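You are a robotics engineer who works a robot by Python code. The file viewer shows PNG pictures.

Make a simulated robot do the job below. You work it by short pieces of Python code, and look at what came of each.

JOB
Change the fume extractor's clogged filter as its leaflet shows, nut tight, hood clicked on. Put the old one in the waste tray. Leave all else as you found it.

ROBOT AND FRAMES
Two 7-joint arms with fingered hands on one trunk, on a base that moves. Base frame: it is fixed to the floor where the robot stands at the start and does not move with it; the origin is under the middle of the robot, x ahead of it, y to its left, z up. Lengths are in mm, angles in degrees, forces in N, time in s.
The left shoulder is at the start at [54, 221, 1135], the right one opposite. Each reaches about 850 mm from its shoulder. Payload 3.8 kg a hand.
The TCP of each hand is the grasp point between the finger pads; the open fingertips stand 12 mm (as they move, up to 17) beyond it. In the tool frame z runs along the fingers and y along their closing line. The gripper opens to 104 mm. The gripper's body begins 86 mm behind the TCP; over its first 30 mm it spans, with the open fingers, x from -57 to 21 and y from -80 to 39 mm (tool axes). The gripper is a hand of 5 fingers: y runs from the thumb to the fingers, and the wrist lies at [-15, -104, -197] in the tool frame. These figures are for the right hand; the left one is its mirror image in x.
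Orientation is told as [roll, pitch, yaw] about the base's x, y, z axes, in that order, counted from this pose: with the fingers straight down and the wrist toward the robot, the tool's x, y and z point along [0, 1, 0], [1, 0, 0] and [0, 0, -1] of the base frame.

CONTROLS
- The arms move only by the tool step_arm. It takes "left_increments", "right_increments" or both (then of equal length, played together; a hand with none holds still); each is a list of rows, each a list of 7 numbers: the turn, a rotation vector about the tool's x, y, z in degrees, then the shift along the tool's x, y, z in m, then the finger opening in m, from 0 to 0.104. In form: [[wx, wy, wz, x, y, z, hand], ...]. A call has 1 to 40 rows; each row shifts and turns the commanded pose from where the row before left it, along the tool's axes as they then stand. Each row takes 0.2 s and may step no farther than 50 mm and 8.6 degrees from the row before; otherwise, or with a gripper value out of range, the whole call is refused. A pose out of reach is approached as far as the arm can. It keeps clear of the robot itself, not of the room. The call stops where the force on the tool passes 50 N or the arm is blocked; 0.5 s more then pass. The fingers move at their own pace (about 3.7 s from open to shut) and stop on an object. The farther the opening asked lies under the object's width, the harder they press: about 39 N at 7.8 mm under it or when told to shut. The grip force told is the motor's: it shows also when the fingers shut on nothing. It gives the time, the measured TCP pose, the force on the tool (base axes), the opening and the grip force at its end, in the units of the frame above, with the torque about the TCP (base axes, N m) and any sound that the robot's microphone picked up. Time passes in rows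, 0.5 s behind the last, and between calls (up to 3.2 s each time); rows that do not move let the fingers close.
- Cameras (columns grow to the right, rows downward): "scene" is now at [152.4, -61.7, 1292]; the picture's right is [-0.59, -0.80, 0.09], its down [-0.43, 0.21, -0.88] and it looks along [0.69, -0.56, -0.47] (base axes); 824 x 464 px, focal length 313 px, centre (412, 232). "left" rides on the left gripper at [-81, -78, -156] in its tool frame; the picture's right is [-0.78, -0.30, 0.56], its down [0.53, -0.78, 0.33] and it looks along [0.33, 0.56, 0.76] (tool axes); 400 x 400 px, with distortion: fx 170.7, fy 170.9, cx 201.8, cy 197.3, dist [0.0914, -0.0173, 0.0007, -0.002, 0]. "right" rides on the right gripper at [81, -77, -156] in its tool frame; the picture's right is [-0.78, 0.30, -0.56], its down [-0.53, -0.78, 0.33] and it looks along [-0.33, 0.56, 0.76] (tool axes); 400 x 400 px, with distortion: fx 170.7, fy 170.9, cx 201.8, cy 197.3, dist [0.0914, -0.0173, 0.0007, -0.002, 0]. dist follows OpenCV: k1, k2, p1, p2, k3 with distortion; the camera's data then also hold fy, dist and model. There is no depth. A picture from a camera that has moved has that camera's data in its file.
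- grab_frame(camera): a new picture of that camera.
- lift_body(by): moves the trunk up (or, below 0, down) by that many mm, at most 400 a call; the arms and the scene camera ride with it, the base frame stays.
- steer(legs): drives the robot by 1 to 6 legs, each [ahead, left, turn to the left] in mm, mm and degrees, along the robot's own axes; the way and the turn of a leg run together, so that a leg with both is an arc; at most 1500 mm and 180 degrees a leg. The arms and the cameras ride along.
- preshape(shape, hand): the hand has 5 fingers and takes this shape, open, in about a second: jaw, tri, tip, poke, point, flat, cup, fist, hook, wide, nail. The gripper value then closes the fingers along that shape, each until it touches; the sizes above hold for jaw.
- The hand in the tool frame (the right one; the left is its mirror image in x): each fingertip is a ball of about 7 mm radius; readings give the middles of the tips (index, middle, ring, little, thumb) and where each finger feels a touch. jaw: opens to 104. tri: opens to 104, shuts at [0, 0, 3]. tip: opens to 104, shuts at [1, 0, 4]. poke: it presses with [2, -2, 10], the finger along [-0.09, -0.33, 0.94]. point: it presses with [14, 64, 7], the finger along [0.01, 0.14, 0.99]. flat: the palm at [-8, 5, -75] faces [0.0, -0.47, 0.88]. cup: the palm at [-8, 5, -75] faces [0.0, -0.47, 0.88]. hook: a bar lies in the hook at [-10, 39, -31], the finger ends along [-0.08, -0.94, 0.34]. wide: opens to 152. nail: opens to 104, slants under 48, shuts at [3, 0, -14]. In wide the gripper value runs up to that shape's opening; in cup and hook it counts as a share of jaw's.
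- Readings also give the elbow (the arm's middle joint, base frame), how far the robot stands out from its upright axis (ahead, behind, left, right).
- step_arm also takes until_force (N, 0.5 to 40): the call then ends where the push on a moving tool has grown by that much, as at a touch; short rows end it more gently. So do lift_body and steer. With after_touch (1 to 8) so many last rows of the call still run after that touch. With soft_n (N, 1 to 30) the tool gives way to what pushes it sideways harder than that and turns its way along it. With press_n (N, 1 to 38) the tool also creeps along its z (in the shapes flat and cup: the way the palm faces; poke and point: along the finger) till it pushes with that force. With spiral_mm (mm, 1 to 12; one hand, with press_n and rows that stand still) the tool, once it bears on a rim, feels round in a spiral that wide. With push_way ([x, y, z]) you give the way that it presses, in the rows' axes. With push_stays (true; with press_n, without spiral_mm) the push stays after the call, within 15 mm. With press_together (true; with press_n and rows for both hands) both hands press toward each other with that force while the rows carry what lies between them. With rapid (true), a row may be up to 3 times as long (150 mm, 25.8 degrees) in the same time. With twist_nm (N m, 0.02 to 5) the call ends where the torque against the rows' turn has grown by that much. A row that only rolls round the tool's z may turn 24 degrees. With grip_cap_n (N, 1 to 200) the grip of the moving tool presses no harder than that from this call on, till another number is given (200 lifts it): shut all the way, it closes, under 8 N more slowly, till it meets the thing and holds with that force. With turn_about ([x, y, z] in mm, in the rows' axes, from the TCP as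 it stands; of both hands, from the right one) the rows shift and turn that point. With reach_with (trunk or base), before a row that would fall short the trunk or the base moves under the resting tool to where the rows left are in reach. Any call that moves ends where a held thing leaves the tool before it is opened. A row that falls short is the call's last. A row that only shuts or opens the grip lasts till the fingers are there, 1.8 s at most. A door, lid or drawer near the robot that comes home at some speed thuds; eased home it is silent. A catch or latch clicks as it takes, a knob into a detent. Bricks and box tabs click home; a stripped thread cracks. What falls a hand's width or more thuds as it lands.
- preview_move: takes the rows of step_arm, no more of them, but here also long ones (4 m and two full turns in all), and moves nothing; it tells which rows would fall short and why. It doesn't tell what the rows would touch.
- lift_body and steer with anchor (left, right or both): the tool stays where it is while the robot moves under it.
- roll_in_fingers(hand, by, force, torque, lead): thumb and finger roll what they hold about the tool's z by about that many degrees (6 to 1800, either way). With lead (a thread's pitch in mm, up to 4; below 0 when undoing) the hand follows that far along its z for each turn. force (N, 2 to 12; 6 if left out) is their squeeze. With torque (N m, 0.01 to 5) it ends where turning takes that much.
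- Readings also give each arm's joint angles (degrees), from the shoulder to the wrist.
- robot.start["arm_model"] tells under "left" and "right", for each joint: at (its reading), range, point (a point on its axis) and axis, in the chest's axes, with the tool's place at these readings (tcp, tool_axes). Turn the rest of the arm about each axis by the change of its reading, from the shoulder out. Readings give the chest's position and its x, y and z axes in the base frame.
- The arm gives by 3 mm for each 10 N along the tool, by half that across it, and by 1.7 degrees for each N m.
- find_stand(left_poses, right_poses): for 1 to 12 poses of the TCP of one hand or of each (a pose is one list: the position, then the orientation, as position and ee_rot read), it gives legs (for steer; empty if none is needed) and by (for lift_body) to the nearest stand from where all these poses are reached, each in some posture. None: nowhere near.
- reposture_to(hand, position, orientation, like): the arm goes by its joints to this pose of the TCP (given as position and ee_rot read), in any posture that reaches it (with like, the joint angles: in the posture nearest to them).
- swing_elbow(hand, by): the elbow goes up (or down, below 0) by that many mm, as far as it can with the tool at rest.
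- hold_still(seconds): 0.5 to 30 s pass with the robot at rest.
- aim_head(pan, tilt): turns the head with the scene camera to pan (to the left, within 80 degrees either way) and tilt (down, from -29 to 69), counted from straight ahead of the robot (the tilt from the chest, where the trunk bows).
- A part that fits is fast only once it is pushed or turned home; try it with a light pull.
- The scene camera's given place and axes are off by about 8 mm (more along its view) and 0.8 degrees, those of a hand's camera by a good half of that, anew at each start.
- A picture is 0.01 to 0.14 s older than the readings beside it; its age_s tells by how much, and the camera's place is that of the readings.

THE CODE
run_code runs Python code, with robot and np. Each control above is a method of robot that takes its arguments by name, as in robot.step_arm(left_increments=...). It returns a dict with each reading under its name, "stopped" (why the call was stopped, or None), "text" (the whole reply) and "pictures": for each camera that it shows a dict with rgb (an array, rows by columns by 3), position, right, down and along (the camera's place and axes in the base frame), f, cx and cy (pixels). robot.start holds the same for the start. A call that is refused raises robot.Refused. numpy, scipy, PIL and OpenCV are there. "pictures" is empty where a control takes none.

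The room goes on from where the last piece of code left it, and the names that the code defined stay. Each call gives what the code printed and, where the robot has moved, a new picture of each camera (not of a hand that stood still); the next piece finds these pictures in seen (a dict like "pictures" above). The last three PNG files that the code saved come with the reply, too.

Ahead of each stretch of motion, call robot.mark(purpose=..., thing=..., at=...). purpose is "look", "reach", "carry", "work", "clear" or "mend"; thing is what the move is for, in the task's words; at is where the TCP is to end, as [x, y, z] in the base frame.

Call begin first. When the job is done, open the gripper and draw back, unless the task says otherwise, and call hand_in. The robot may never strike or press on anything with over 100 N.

Request:
begin()

```text
The code runs in /workdir/runs/start0.
t: 0.0
left_position: [491.1, -23.7, 1150.7]
left_ee_rot: [0.0, 0.0, 0.0]
left_wrist_force: [0.3, -0.7, 0.3]
left_wrist_torque: [-0.05, -0.03, 0.02]
left_grip_width: 103.7
left_grasp_force: 0.1
left_shape: jaw
left_fingertips: [[-6.6, 57.2, 3.3], [11.1, 59.1, 3.8], [28.5, 60.3, 0.1], [42.3, 57.3, -18.4], [0.1, -58.6, 2.2]]
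left_joint angles: [100.7, 12.1, -55.7, 96.7, 55.2, -115.2, 65.9]
left_elbow: [343.0, 260.0, 1161.3]
right_position: [393.8, -448.3, 1148.0]
right_ee_rot: [0.0, -0.1, 0.0]
right_wrist_force: [0.3, -0.7, -0.5]
right_wrist_torque: [0.02, -0.03, 0.0]
right_grip_width: 103.6
right_grasp_force: 0.0
right_shape: jaw
right_fingertips: [[5.7, 57.6, 3.5], [-10.2, 59.1, 4.3], [-27.7, 59.0, 0.2], [-42.6, 56.6, -18.8], [0.6, -59.1, 1.7]]
right_joint angles: [31.3, 71.9, 30.6, 111.9, 78.6, -110.2, 12.7]
right_elbow: [107.0, -501.1, 1073.1]
trunk travel left (down, up): [-214.0, 242.0]
robot x, y, heading: [-0.1, -1.2, -0.4]
stands out: [567.0, 316.0, 327.0, 570.0]
chest position: [15.3, -0.6, 1140.2]
chest axes: [[0.988, 0.0, -0.1544], [0.0, 1.0, 0.0001], [0.1544, -0.0001, 0.988]]
head pan, tilt: [-36.8, 20.8]
at 0 s; pictures: scene, right, left
```

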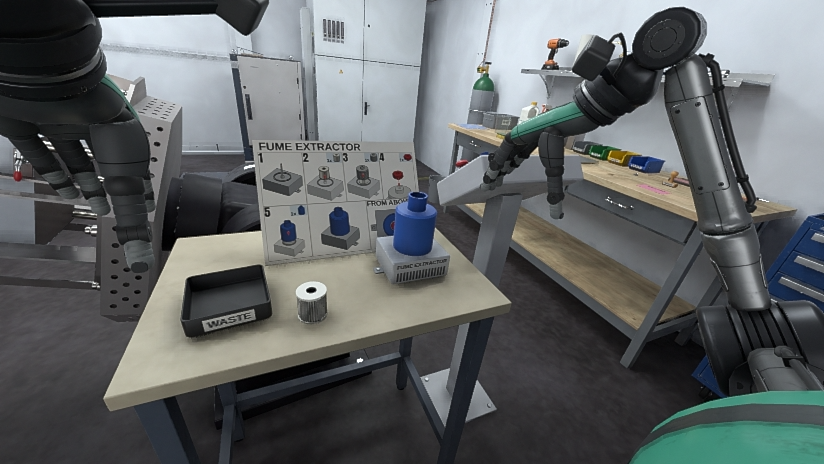

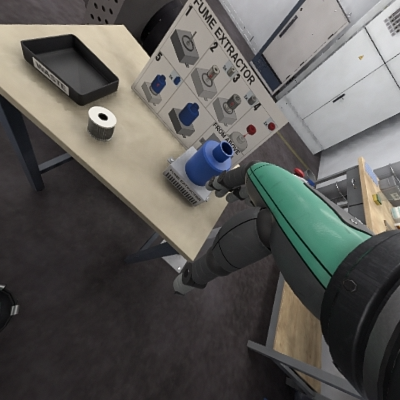

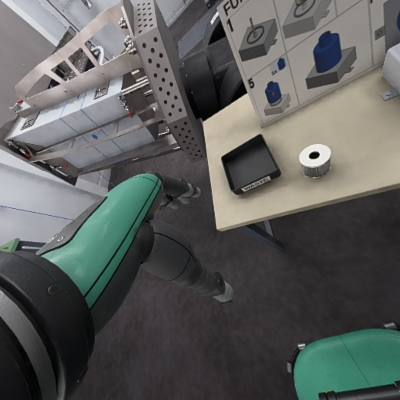

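```python
import cv2, os
from PIL import Image
st=robot.start
print(st.keys())
P=st['pictures']
for k,v in P.items():
    print(k,{a:b for a,b in v.items() if a!='rgb'})
print(st['arm_model'])
def crop(img,x0,y0,x1,y1,s,name):
    im=Image.fromarray(img[y0:y1,x0:x1]).resize((int((x1-x0)*s),int((y1-y0)*s)),Image.LANCZOS); im.save(name)
crop(P['scene']['rgb'],240,130,470,300,6,'a.png')
crop(P['right']['rgb'],120,0,300,220,6,'b.png')
crop(P['left']['rgb'],200,0,400,200,6,'c.png')
```

```text
dict_keys(['stopped', 'text', 't', 'left_position', 'left_ee_rot', 'left_wrist_force', 'left_wrist_torque', 'left_grip_width', 'left_grasp_force', 'left_shape', 'left_fingertips', 'left_joint angles', 'left_elbow', 'right_position', 'right_ee_rot', 'right_wrist_force', 'right_wrist_torque', 'right_grip_width', 'right_grasp_force', 'right_shape', 'right_fingertips', 'right_joint angles', 'right_elbow', 'trunk travel left (down, up)', 'robot x, y, heading', 'stands out', 'chest position', 'chest axes', 'head pan, tilt', 'pictures', 'arm_model'])
scene {'position': array([ 152.4,  -61.7, 1292. ]), 'right': array([-0.5912, -0.8012,  0.0923]), 'down': array([-0.4251,  0.2123, -0.8799]), 'along': array([ 0.6854, -0.5595, -0.4661]), 'f': 312.7, 'cx': 412.0, 'cy': 232.0, 'age_s': 0.089}
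right {'position': array([ 316.7, -366.9, 1302. ]), 'right': array([ 0.2955, -0.7767,  0.5563]), 'down': array([-0.7776, -0.5337, -0.3322]), 'along': array([ 0.555 , -0.3344, -0.7616]), 'f': 170.7, 'cx': 201.8, 'cy': 197.3, 'fy': 170.9, 'dist': array([ 0.0914, -0.0173,  0.0007, -0.002 ,  0.    ]), 'model': 'radial', 'age_s': 0.074}
left {'position': array([ 413.9, -106.5, 1306.5]), 'right': array([-0.2948, -0.7771, -0.5561]), 'down': array([-0.7774,  0.5334, -0.3334]), 'along': array([ 0.5557,  0.334 , -0.7614]), 'f': 170.7, 'cx': 201.8, 'cy': 197.3, 'fy': 170.9, 'dist': array([ 0.0914, -0.0173,  0.0007, -0.002 ,  0.    ]), 'model': 'radial', 'age_s': 0.082}
{'left': {'at': [100.74, 12.1, -55.66, 96.74, 55.22, -115.17, 65.94], 'range': [[-66.0, 170.0], [-23.0, 147.0], [-147.0, 147.0], [2.0, 144.0], [-164.0, 164.0], [-115.0, 115.0], [-172.0, 172.0]], 'point': [[39.7, 152.2, 0.2], [39.7, 221.2, 0.2], [123.9, 239.6, 16.2], [322.1, 258.6, 70.8], [345.5, 175.2, 137.1], [334.7, -9.1, 262.2], [374.2, -9.1, 223.9]], 'axis': [[0.0, -1.0, 0.0001], [-0.1865, 0.0001, 0.9824], [-0.9606, -0.2096, -0.1824], [0.2702, -0.5516, -0.7891], [0.0485, 0.8264, -0.561], [-0.6357, -0.4077, -0.6555], [-0.7179, 0.0002, 0.6962]], 'slides': [False, False, False, False, False, False, False], 'tcp': [468.3, -24.2, 83.5], 'tool_axes': [[0.0001, 1.0, -0.0001], [0.988, -0.0001, 0.1544], [0.1544, -0.0001, -0.988]]}, 'right': {'at': [31.29, 71.89, 30.58, 111.86, 78.59, -110.19, 12.75], 'range': [[-66.0, 170.0], [-23.0, 147.0], [-147.0, 147.0], [2.0, 144.0], [-164.0, 164.0], [-115.0, 115.0], [-172.0, 172.0]], 'point': [[39.7, -151.9, 0.2], [39.7, -221.0, 0.3], [53.8, -304.2, -23.0], [101.2, -503.2, -51.8], [151.8, -509.3, 44.5], [238.7, -463.1, 244.7], [278.2, -463.1, 206.4]], 'axis': [[0.0, -1.0, 0.0001], [-0.8544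, 0.0, -0.5195], [0.1615, -0.9505, -0.2655], [-0.8598, -0.2676, 0.4349], [0.3895, 0.2072, 0.8974], [0.1535, -0.9753, 0.1585], [0.7179, -0.0001, -0.6961]], 'slides': [False, False, False, False, False, False, False], 'tcp': [372.3, -448.1, 65.9], 'tool_axes': [[0.0001, 1.0, -0.0001], [0.988, -0.0001, 0.1544], [0.1544, -0.0001, -0.988]]}}
at 0 s; pictures: a.png, b.png, c.png
```

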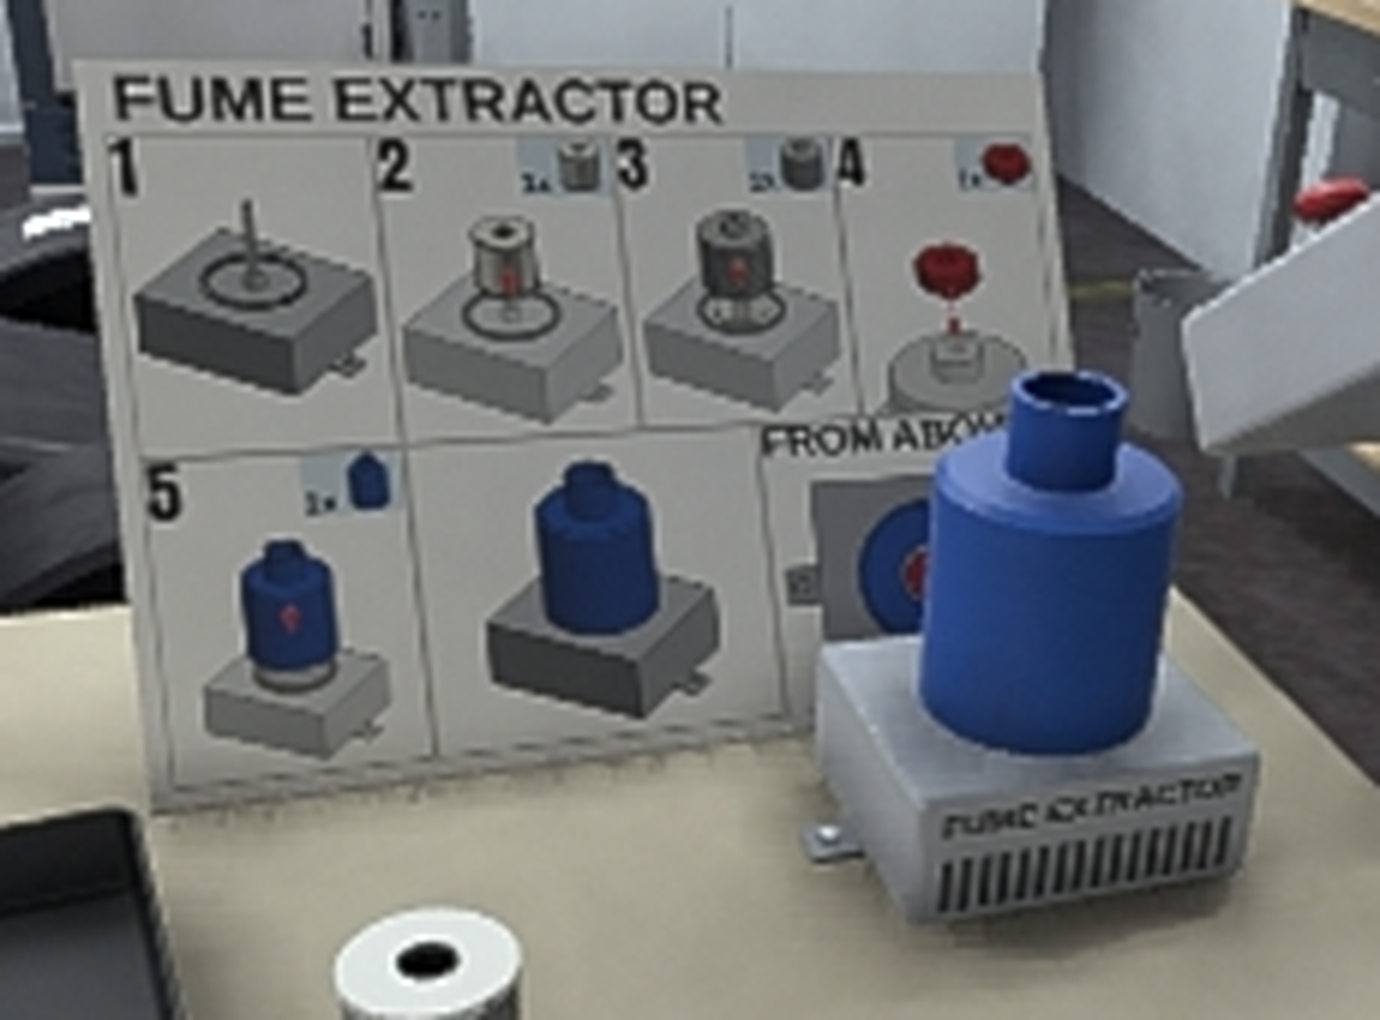

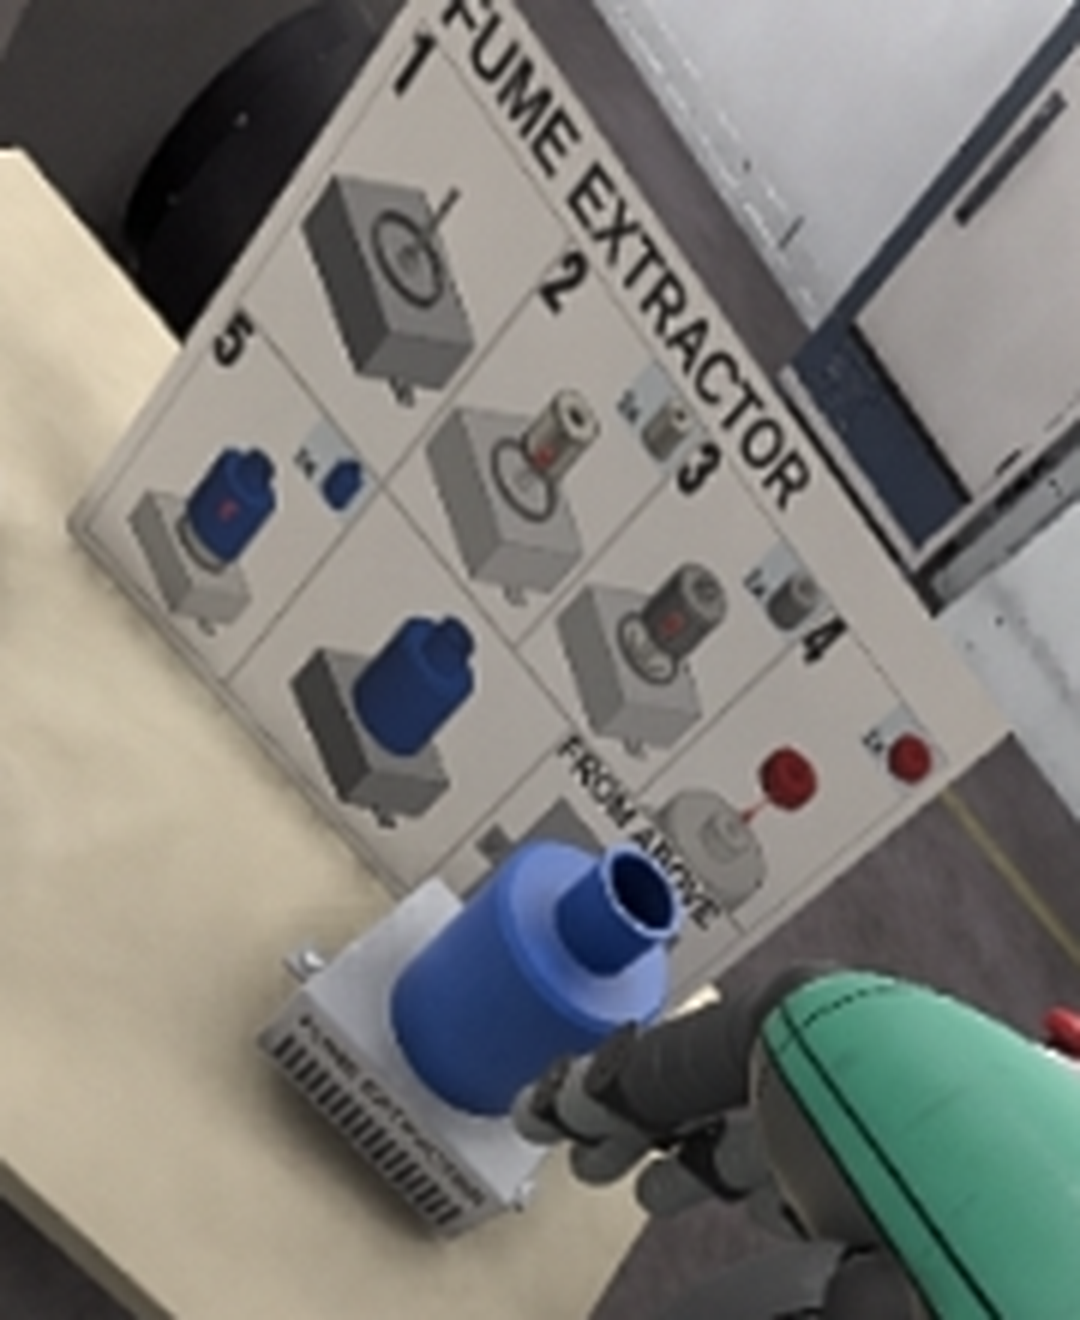

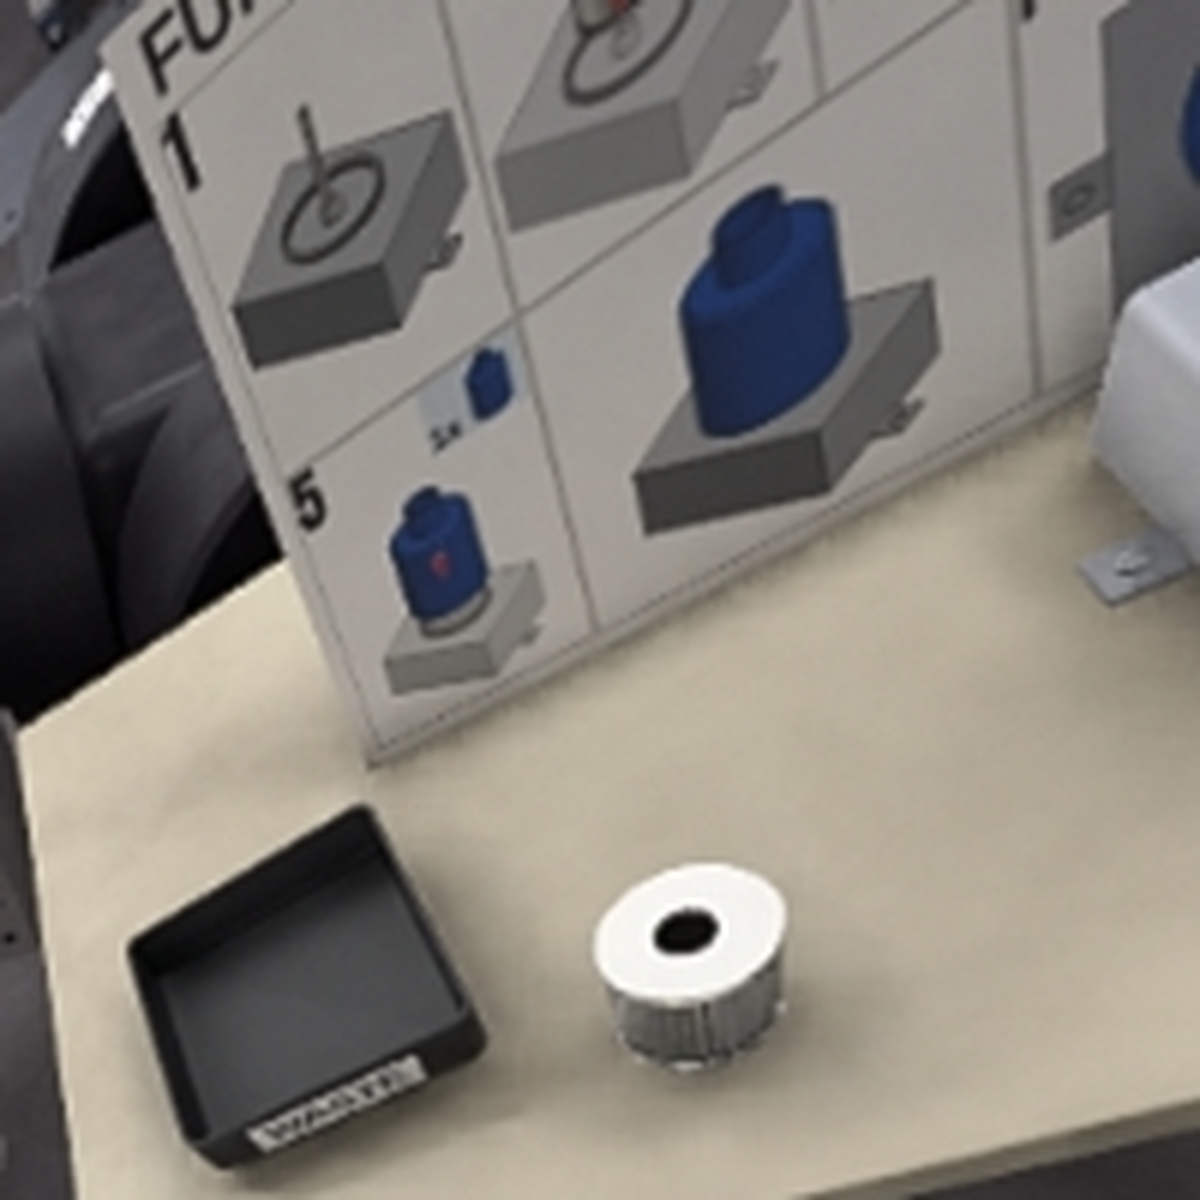

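```python
from PIL import ImageDraw
from scipy.spatial.transform import Rotation as Rot
from scipy.optimize import least_squares
np.set_printoptions(precision=1,suppress=True,linewidth=160)
def Kd(c):
    K=np.array([[c['f'],0,c['cx']],[0,c.get('fy',c['f']),c['cy']],[0,0,1.]])
    return K,np.array(c.get('dist',np.zeros(5)),float)
def Rc(c):
    R=np.array([c['right'],c['down'],c['along']],float)
    u,s,vt=np.linalg.svd(R); return u@vt
def ray(c,u,v):
    K,d=Kd(c)
    p=cv2.undistortPointsIter(np.array([[[u,v]]],float),K,d,None,None,(cv2.TERM_CRITERIA_COUNT|cv2.TERM_CRITERIA_EPS,100,1e-9))[0,0]
    r=Rc(c).T@np.array([p[0],p[1],1.]); return np.array(c['position'],float),r/np.linalg.norm(r)
def proj(c,X):
    X=np.atleast_2d(np.array(X,float)); K,d=Kd(c)
    Y=(X-np.array(c['position']))@Rc(c).T
    return cv2.projectPoints(Y,np.zeros(3),np.zeros(3),K,d)[0][:,0]
def onz(c,u,v,z):
    o,r=ray(c,u,v); return o+r*(z-o[2])/r[2]
def tri(obs):
    A=np.zeros((3,3));b=np.zeros(3);L=[]
    for c,u,v in obs:
        o,r=ray(c,u,v);M=np.eye(3)-np.outer(r,r);A+=M;b+=M@o;L.append((o,M))
    X=np.linalg.solve(A,b); return X,[round(float(np.linalg.norm(M@(X-o))),1) for o,M in L]
def zoom(c,x0,y0,x1,y1,s,name,curves=None,step=10,gain=1.0,gamma=1.0):
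    img=c['rgb']
    a=img[y0:y1,x0:x1].astype(float)
    a=np.clip(255*(a*gain/255)**gamma,0,255).astype(np.uint8)
    im=Image.fromarray(a).resize((int(a.shape[1]*s),int(a.shape[0]*s)),Image.BICUBIC)
    d=ImageDraw.Draw(im)
    for x in range((x0//step+1)*step,x1,step):
        X=(x-x0+.5)*s; d.line([(X,0),(X,8)],fill=(255,255,0)); d.text((X-8,9),str(x),fill=(255,255,0))
        for y in range((y0//step+1)*step,y1,step):
            Y=(y-y0+.5)*s; d.ellipse([X-1,Y-1,X+1,Y+1],fill=(255,255,0))
    for y in range((y0//step+1)*step,y1,step):
        Y=(y-y0+.5)*s; d.line([(0,Y),(8,Y)],fill=(255,255,0)); d.text((10,Y-5),str(y),fill=(255,255,0))
    cols=[(0,255,0),(255,0,255),(0,255,255),(255,128,0)]
    for i,cv in enumerate(curves or []):
        p=proj(c,cv)
        for u,v in p:
            X=(u-x0+.5)*s;Y=(v-y0+.5)*s; d.ellipse([X-1.2,Y-1.2,X+1.2,Y+1.2],fill=cols[i%4])
    im.save(name)
def circ(x,y,z,r,n=48):
    t=np.linspace(0,2*np.pi,n,endpoint=False); return np.c_[x+r*np.cos(t),y+r*np.sin(t),np.full(n,z)]
P0=P
zoom(P['scene'],360,180,470,300,10,'a.png')
zoom(P['right'],150,125,250,220,12,'b.png')
zoom(P['scene'],165,250,345,350,8,'c.png')
```

```text
at 0 s; pictures: a.png, b.png, c.png
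```

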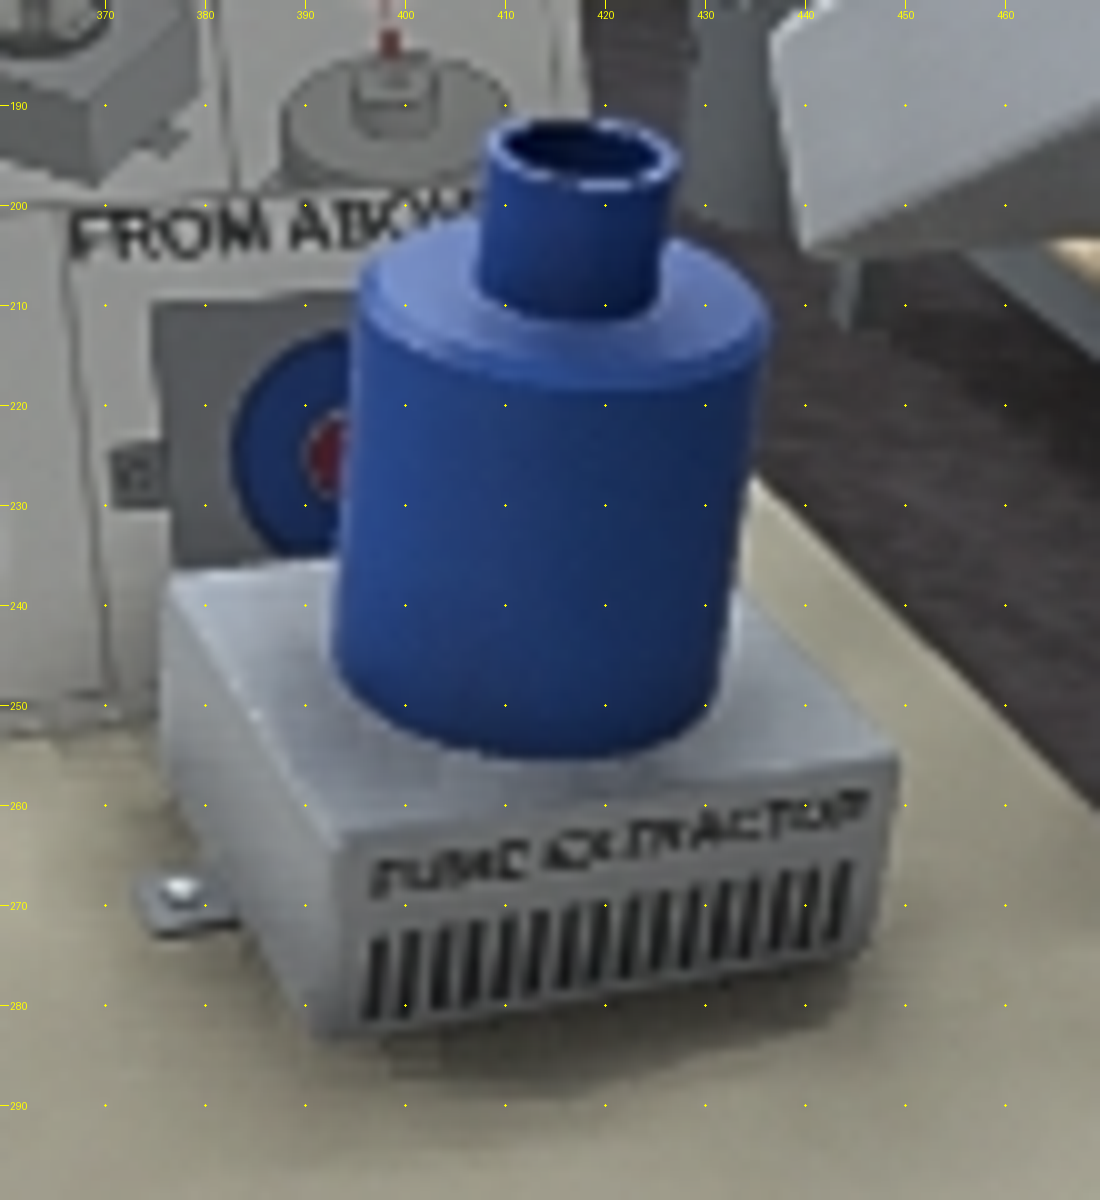

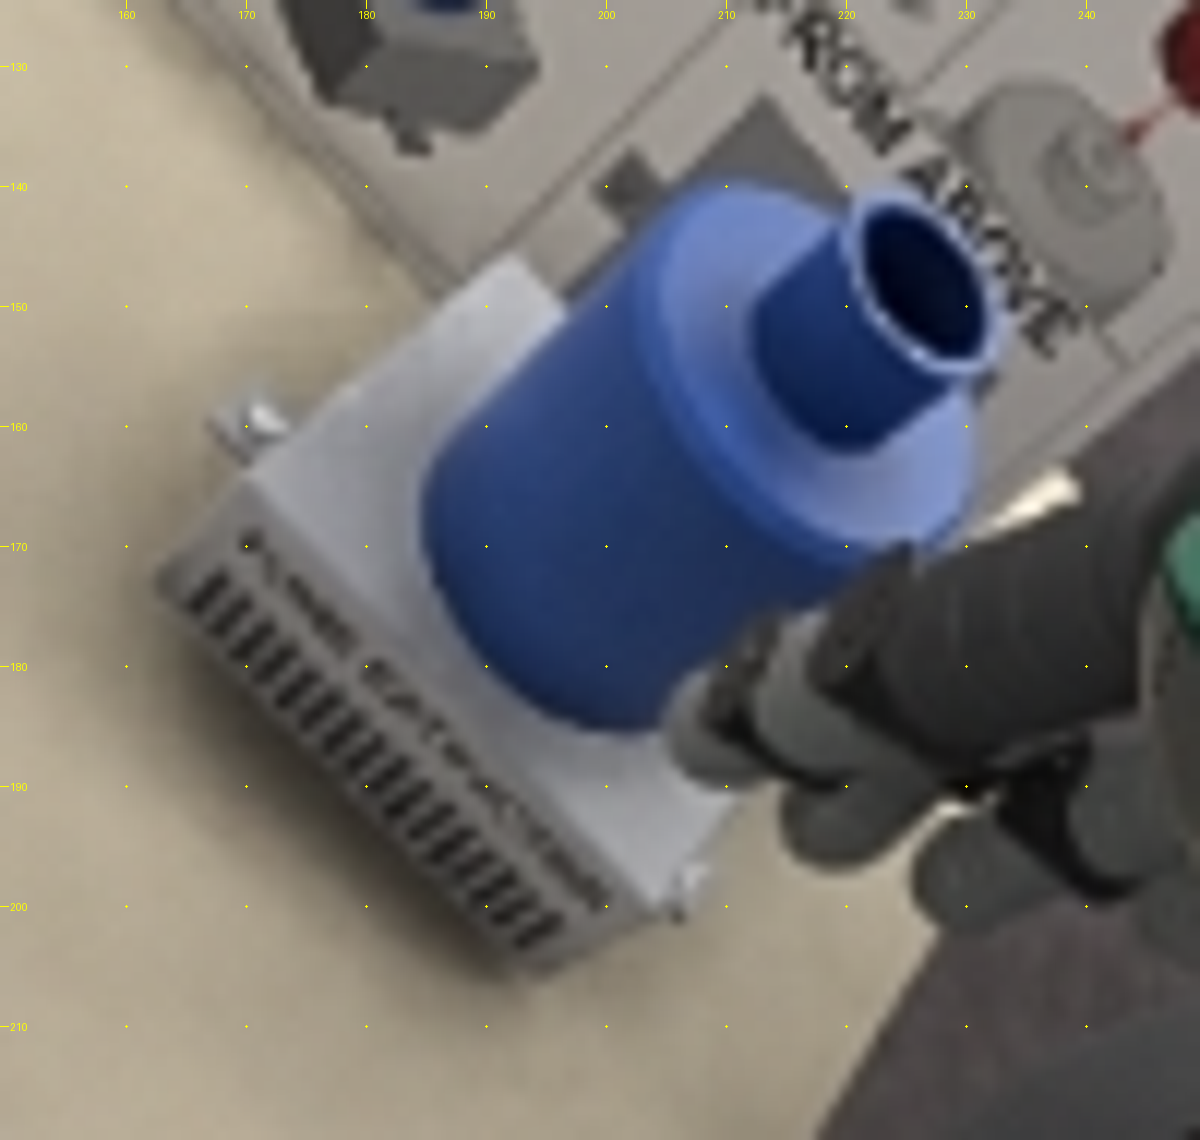

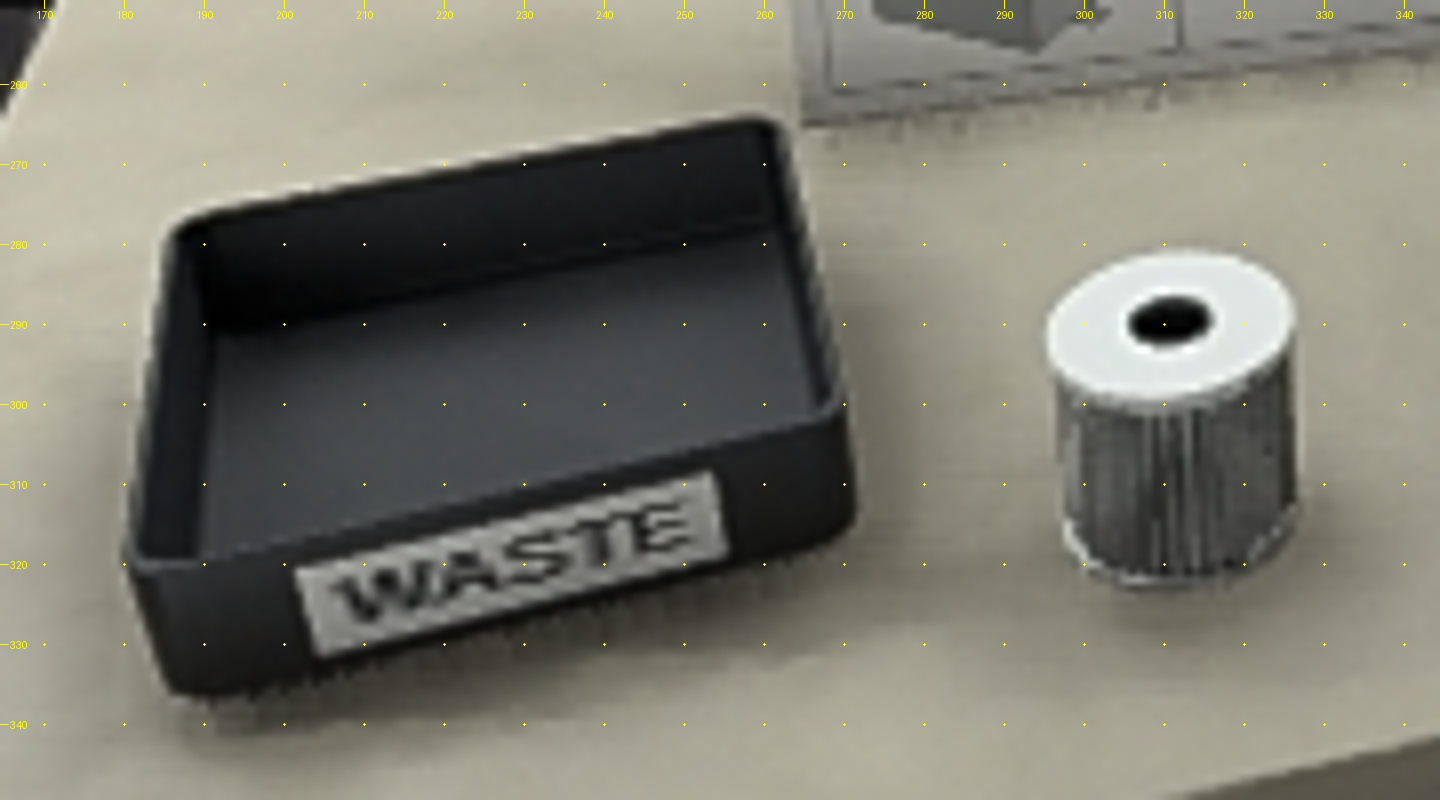

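```python
zoom(P['right'],0,10,160,150,8,'a.png')
zoom(P['left'],195,70,400,240,7,'b.png')
zoom(P['scene'],90,120,540,430,3,'c.png',step=20)
```

```text
at 0 s; pictures: a.png, b.png, c.png
```

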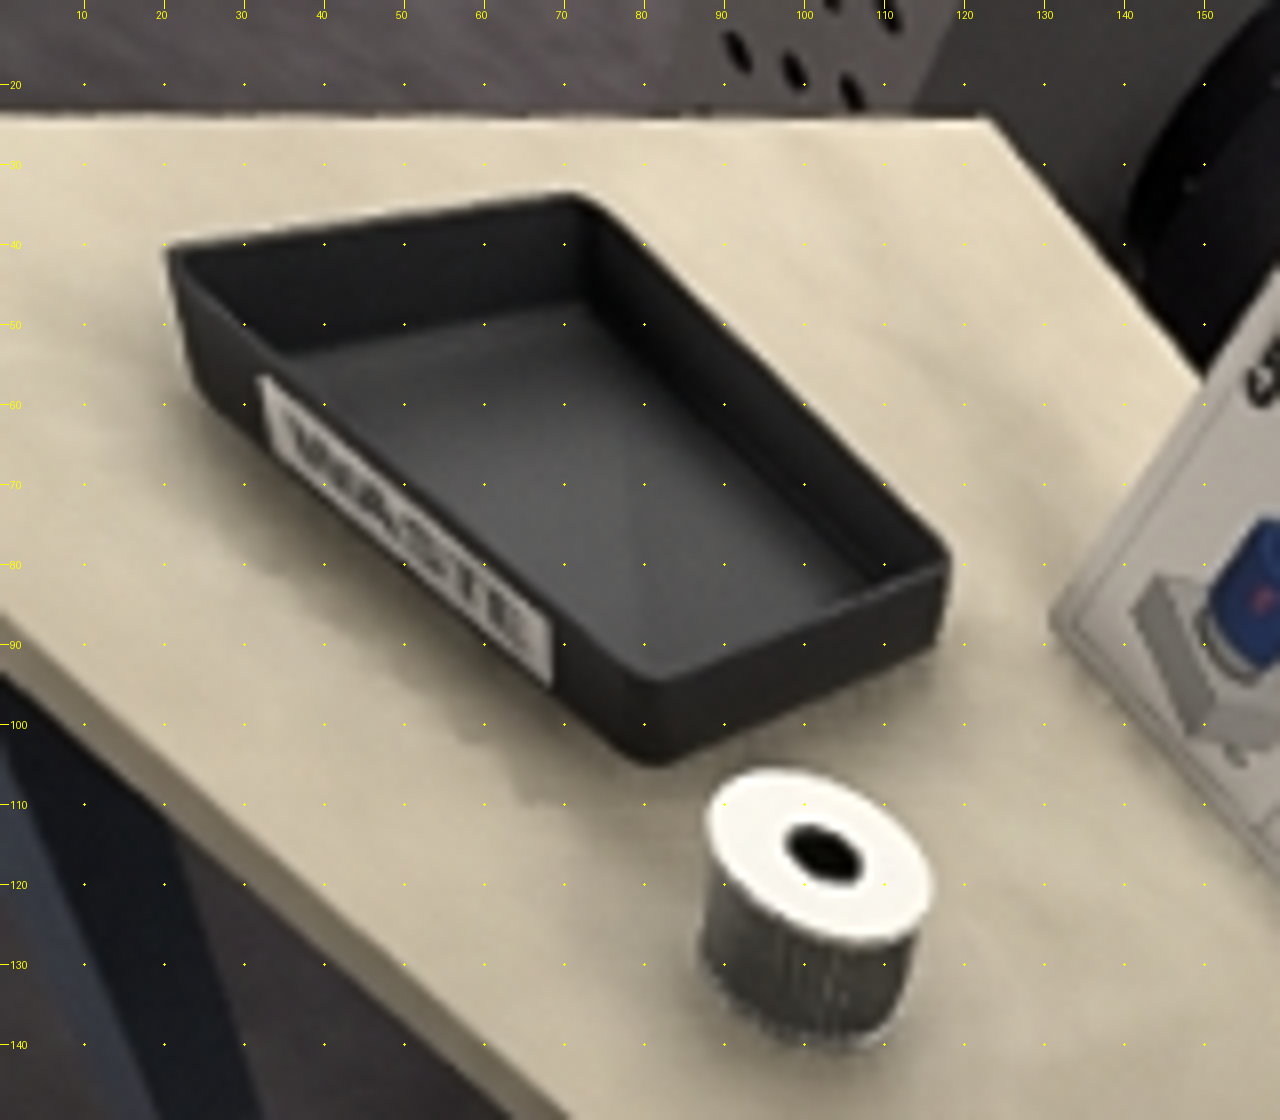

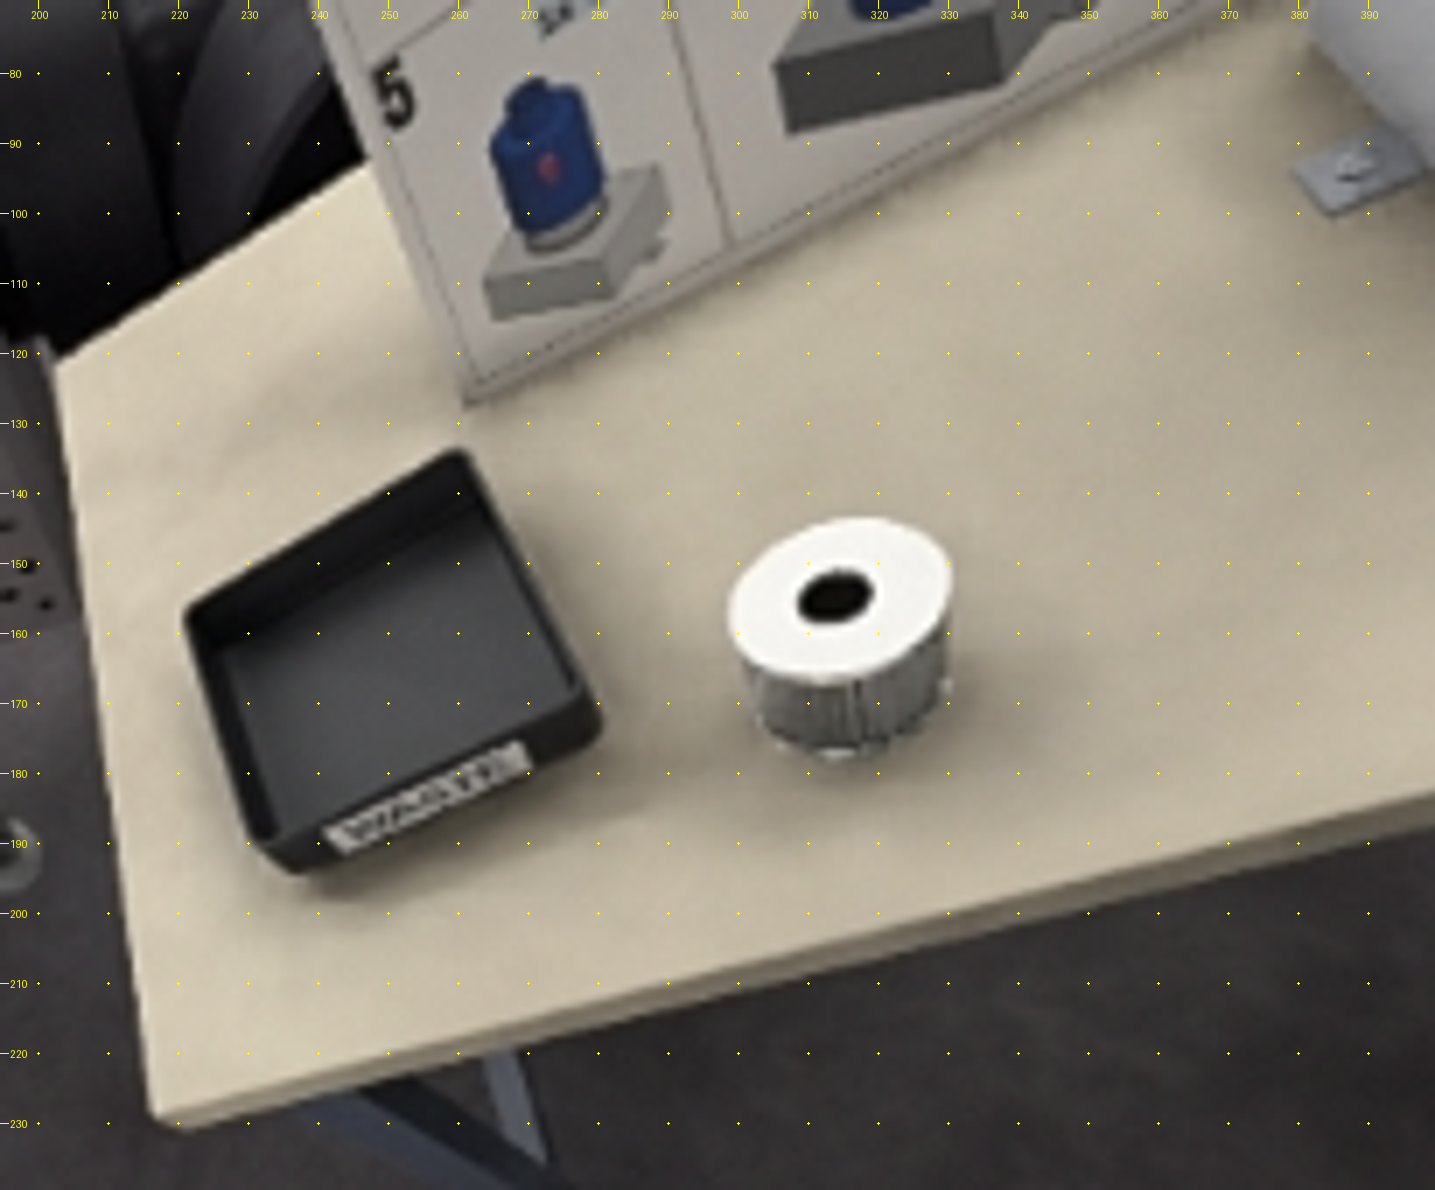

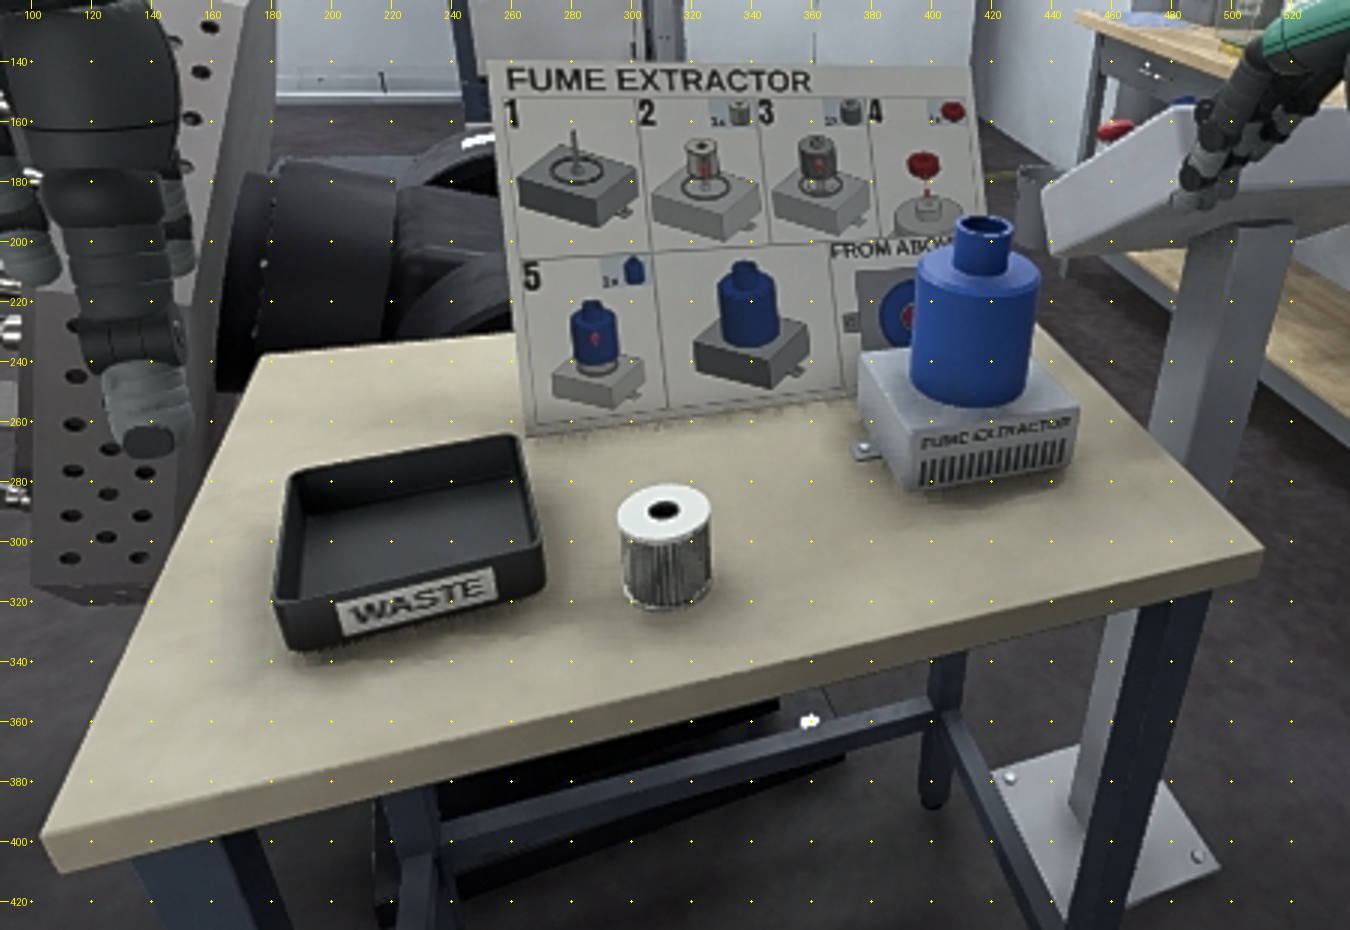

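```python
S,R_,L_=P['scene'],P['right'],P['left']
pts={
'filter':dict(scene=(310.6,289.6),right=(102.5,116.2),left=(313.7,154.7)),
'tabBL':dict(scene=(176.7,237.7),right=(123,24.2),left=(202,121.3)),
'tabFL':dict(scene=(103,397.5),left=(216,228.5)),
'leafBL':dict(scene=(264.7,265.3),right=(130.5,87.5),left=(261,128)),
'screw':dict(scene=(377.5,268.7),right=(171.2,159.5),left=(387.5,93)),
'neck':dict(scene=(417.6,194.8),right=(226.4,148)),
'boxFLt':dict(scene=(393.3,263),right=(170.2,164.3)),
'boxFRt':dict(scene=(449.3,254.7),right=(204.2,200.3)),
'boxBLt':dict(scene=(376,237),right=(192,145.5)),
'boxFLb':dict(scene=(391.3,283.7),right=(162,173)),
'labTL':dict(scene=(201.3,320.6),right=(32,56),left=(240.6,187.7)),
'labBR':dict(scene=(255.6,318.8),right=(68.5,95.5),left=(270.6,179.2)),
'labTR':dict(scene=(253.6,308.3),right=(68.4,87.5),left=(268.7,175.2)),
'labBL':dict(scene=(204,331.8),right=(33.6,66.3),left=(244,192)),
'tabFR':dict(scene=(510.5,302),right=(192,260)),
}
for k,o in pts.items():
    print(k,*tri([(P[c],*uv) for c,uv in o.items()]))
def corr(c,p):
    c=dict(c);R=Rc(c)
    c['position']=np.array(c['position'])+R.T@p[3:6]
    R2=Rot.from_rotvec(np.radians(p[:3])).as_matrix().T@R
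    c['right'],c['down'],c['along']=R2
    return c
names=list(pts)[:-1];cams=['scene','right','left']
sig={'scene':np.array([.5,.5,.5,4,4,7]),'right':np.array([.3,.3,.3,2.5,2.5,4]),'left':np.array([.3,.3,.3,2.5,2.5,4])}
def res(x):
    r=[]
    cs={c:corr(P[c],x[6*i:6*i+6]) for i,c in enumerate(cams)}
    for i,c in enumerate(cams): r+=list(x[6*i:6*i+6]/sig[c])
    for j,n in enumerate(names):
        X=x[18+3*j:21+3*j]
        for c,uv in pts[n].items(): r+=list((proj(cs[c],X)[0]-uv)/0.4)
    return np.array(r)
x0=np.r_[np.zeros(18),np.concatenate([tri([(P[c],*uv) for c,uv in pts[n].items()])[0] for n in names])]
sol=least_squares(res,x0)
print(np.round(sol.x[:18].reshape(3,6),2).tolist(),sol.cost)
for j,n in enumerate(names): print(n,sol.x[18+3*j:21+3*j])
CAL={c:sol.x[6*i:6*i+6] for i,c in enumerate(cams)}
```

```text
filter [ 636.4 -219.3  897.8] [3.6, 5.7, 2.5]
tabBL [1117.  -24.  823.] [5.3, 5.1, 4.6]
tabFL [630.2  96.4 824.4] [0.6, 0.6]
leafBL [ 860.  -186.2  832. ] [4.4, 5.9, 3.5]
screw [ 704.2 -413.2  840. ] [3.6, 5.6, 3.0]
neck [ 691.  -502.9 1029.2] [4.2, 4.2]
boxFLt [ 645.5 -414.2  890.9] [4.3, 4.3]
boxFRt [ 612.1 -561.6  886.5] [2.7, 2.7]
boxBLt [ 774.1 -445.4  887. ] [3.3, 3.3]
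boxFLb [ 644.6 -412.5  832.1] [3.9, 3.9]
labTL [685.1 -39.9 866.8] [3.8, 5.4, 2.2]
labBR [ 671.  -121.3  842.5] [3.8, 6.1, 2.4]
labTR [ 670.7 -122.   868.4] [3.4, 6.0, 2.9]
labBL [682.8 -39.2 841.6] [3.3, 6.1, 3.1]
tabFR [ 447.9 -617.5  830.4] [1.5, 1.5]
[[0.25, 0.32, 0.23, -3.68, -2.76, 1.39], [-0.01, -0.15, -0.06, -1.53, 2.81, -1.43], [-0.11, -0.01, -0.31, -0.25, -1.76, 0.34]] 7.120863204316206
filter [ 633.2 -219.   904.2]
tabBL [1097.9  -27.8  836.2]
tabFL [623.6  89.  840.9]
leafBL [ 851.7 -186.3  841.3]
screw [ 701.7 -411.4  845.8]
neck [ 680.2 -497.3 1036.9]
boxFLt [ 635.8 -410.4  901.9]
boxFRt [ 601.1 -552.6  900. ]
boxBLt [ 760.1 -440.4  899.5]
boxFLb [ 634.5 -408.5  845.1]
labTL [678.5 -42.6 876.4]
labBR [ 665.7 -122.7  851.4]
labTR [ 666.  -123.1  876.4]
labBL [677.2 -41.9 850.9]
at 0 s; pictures: none, as the robot has not moved
```

```python
AM=st['arm_model']
def fk(hand,q,full=False):
    m=AM[hand];R=np.eye(3);t=np.zeros(3);pts_=[]
    for i in range(7):
        a=np.array(m['axis'][i]);a=a/np.linalg.norm(a);p=np.array(m['point'][i])
        pts_.append(R@p+t)
        Ri=Rot.from_rotvec(a*np.radians(q[i]-m['at'][i])).as_matrix()
        t=t+R@(p-Ri@p);R=R@Ri
    X=R@np.array(m['tcp'])+t;Rt=R@np.array(m['tool_axes']).T
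    return (X,Rt,pts_) if full else (X,Rt)
R0=np.array([[0,1,0],[1,0,0],[0,0,-1.]]).T
def Rof(rpy): return Rot.from_euler('xyz',rpy,degrees=True).as_matrix()@R0
def rpyof(R): return Rot.from_matrix(R@R0.T).as_euler('xyz',degrees=True)
def ik(hand,X,R,cp,cR,q0,w=0.02):
    Xc=cR.T@(np.array(X)-cp);Rc_=cR.T@R
    rg=np.array(AM[hand]['range'])
    def f(q):
        x,r=fk(hand,q)
        return np.r_[x-Xc,np.degrees(Rot.from_matrix(r@Rc_.T).as_rotvec())*3,w*(q-q0)]
    s=least_squares(f,np.clip(q0,rg[:,0]+.1,rg[:,1]-.1),bounds=(rg[:,0],rg[:,1]))
    return s.x,np.linalg.norm(s.fun[:6])
Sc=corr(S,CAL['scene']);Rr=corr(R_,CAL['right']);Lc=corr(L_,CAL['left'])
for n,uv in dict(FL=(103,397.5),FR=(510.5,302),BL=(176.7,237.7),R=(435,227)).items(): print(n,onz(Sc,*uv,840))
print('tray',[onz(Sc,*uv,880) for uv in [(180,321),(270.5,300.5),(261.5,263.5),(185.5,277)]])
print('leafTL',tri([(Sc,252,139.7),(Lc,216.7,7.5)]))
print('leafTR',tri([(Sc,412.7,142),(Rr,288.5,122)]))
ex=np.array([680,-497.]);
print(robot.find_stand(left_poses=[[680,-497,1020,0,0,-50],[680,-497,1140,0,0,-50],[680,-497,940,0,0,-50],[740,-100,890,0,0,-30],[633,-219,885,0,0,-40]],right_poses=[[680,-497,990,0,0,0],[680,-497,1140,0,0,0]]))
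zoom(Sc,360,180,470,300,9,'a.png',curves=[circ(680.2,-497.3,1037,22.5),circ(680.2,-497.3,1000,48.5),circ(680.2,-497.3,900,48.5),circ(680.2,-497.3,1006,22.5)])
zoom(Rr,150,125,250,220,10,'b.png',curves=[circ(680.2,-497.3,1037,22.5),circ(680.2,-497.3,1000,48.5),circ(680.2,-497.3,900,48.5),circ(680.2,-497.3,1006,22.5)])
zoom(Sc,280,265,345,335,12,'c.png',curves=[circ(633.2,-219,904,31),circ(633.2,-219,841,31),circ(633.2,-219,904,10)])
```

```text
FL [624.5  89.2 840. ]
FR [ 445.8 -612.7  840. ]
BL [1090.2  -27.9  840. ]
R [ 821.8 -704.9  840. ]
tray [array([690.1, -13.9, 880. ]), array([ 668.5, -153.6,  880. ]), array([ 802.5, -171.2,  880. ]), array([823.2, -32.8, 880. ])]
leafTL (array([ 993.5, -225.8, 1107. ]), [0.5, 0.5])
leafTR (array([ 909.3, -648.1, 1099.5]), [0.6, 0.6])
{'stopped': None, 'text': 'legs: [[225.0, -375.0, 0.0]]\nby: 0.0', 'legs': [[225.0, -375.0, 0.0]], 'by': 0.0, 'pictures': {}}
at 0 s; pictures: scene, a.png, b.png, c.png
```

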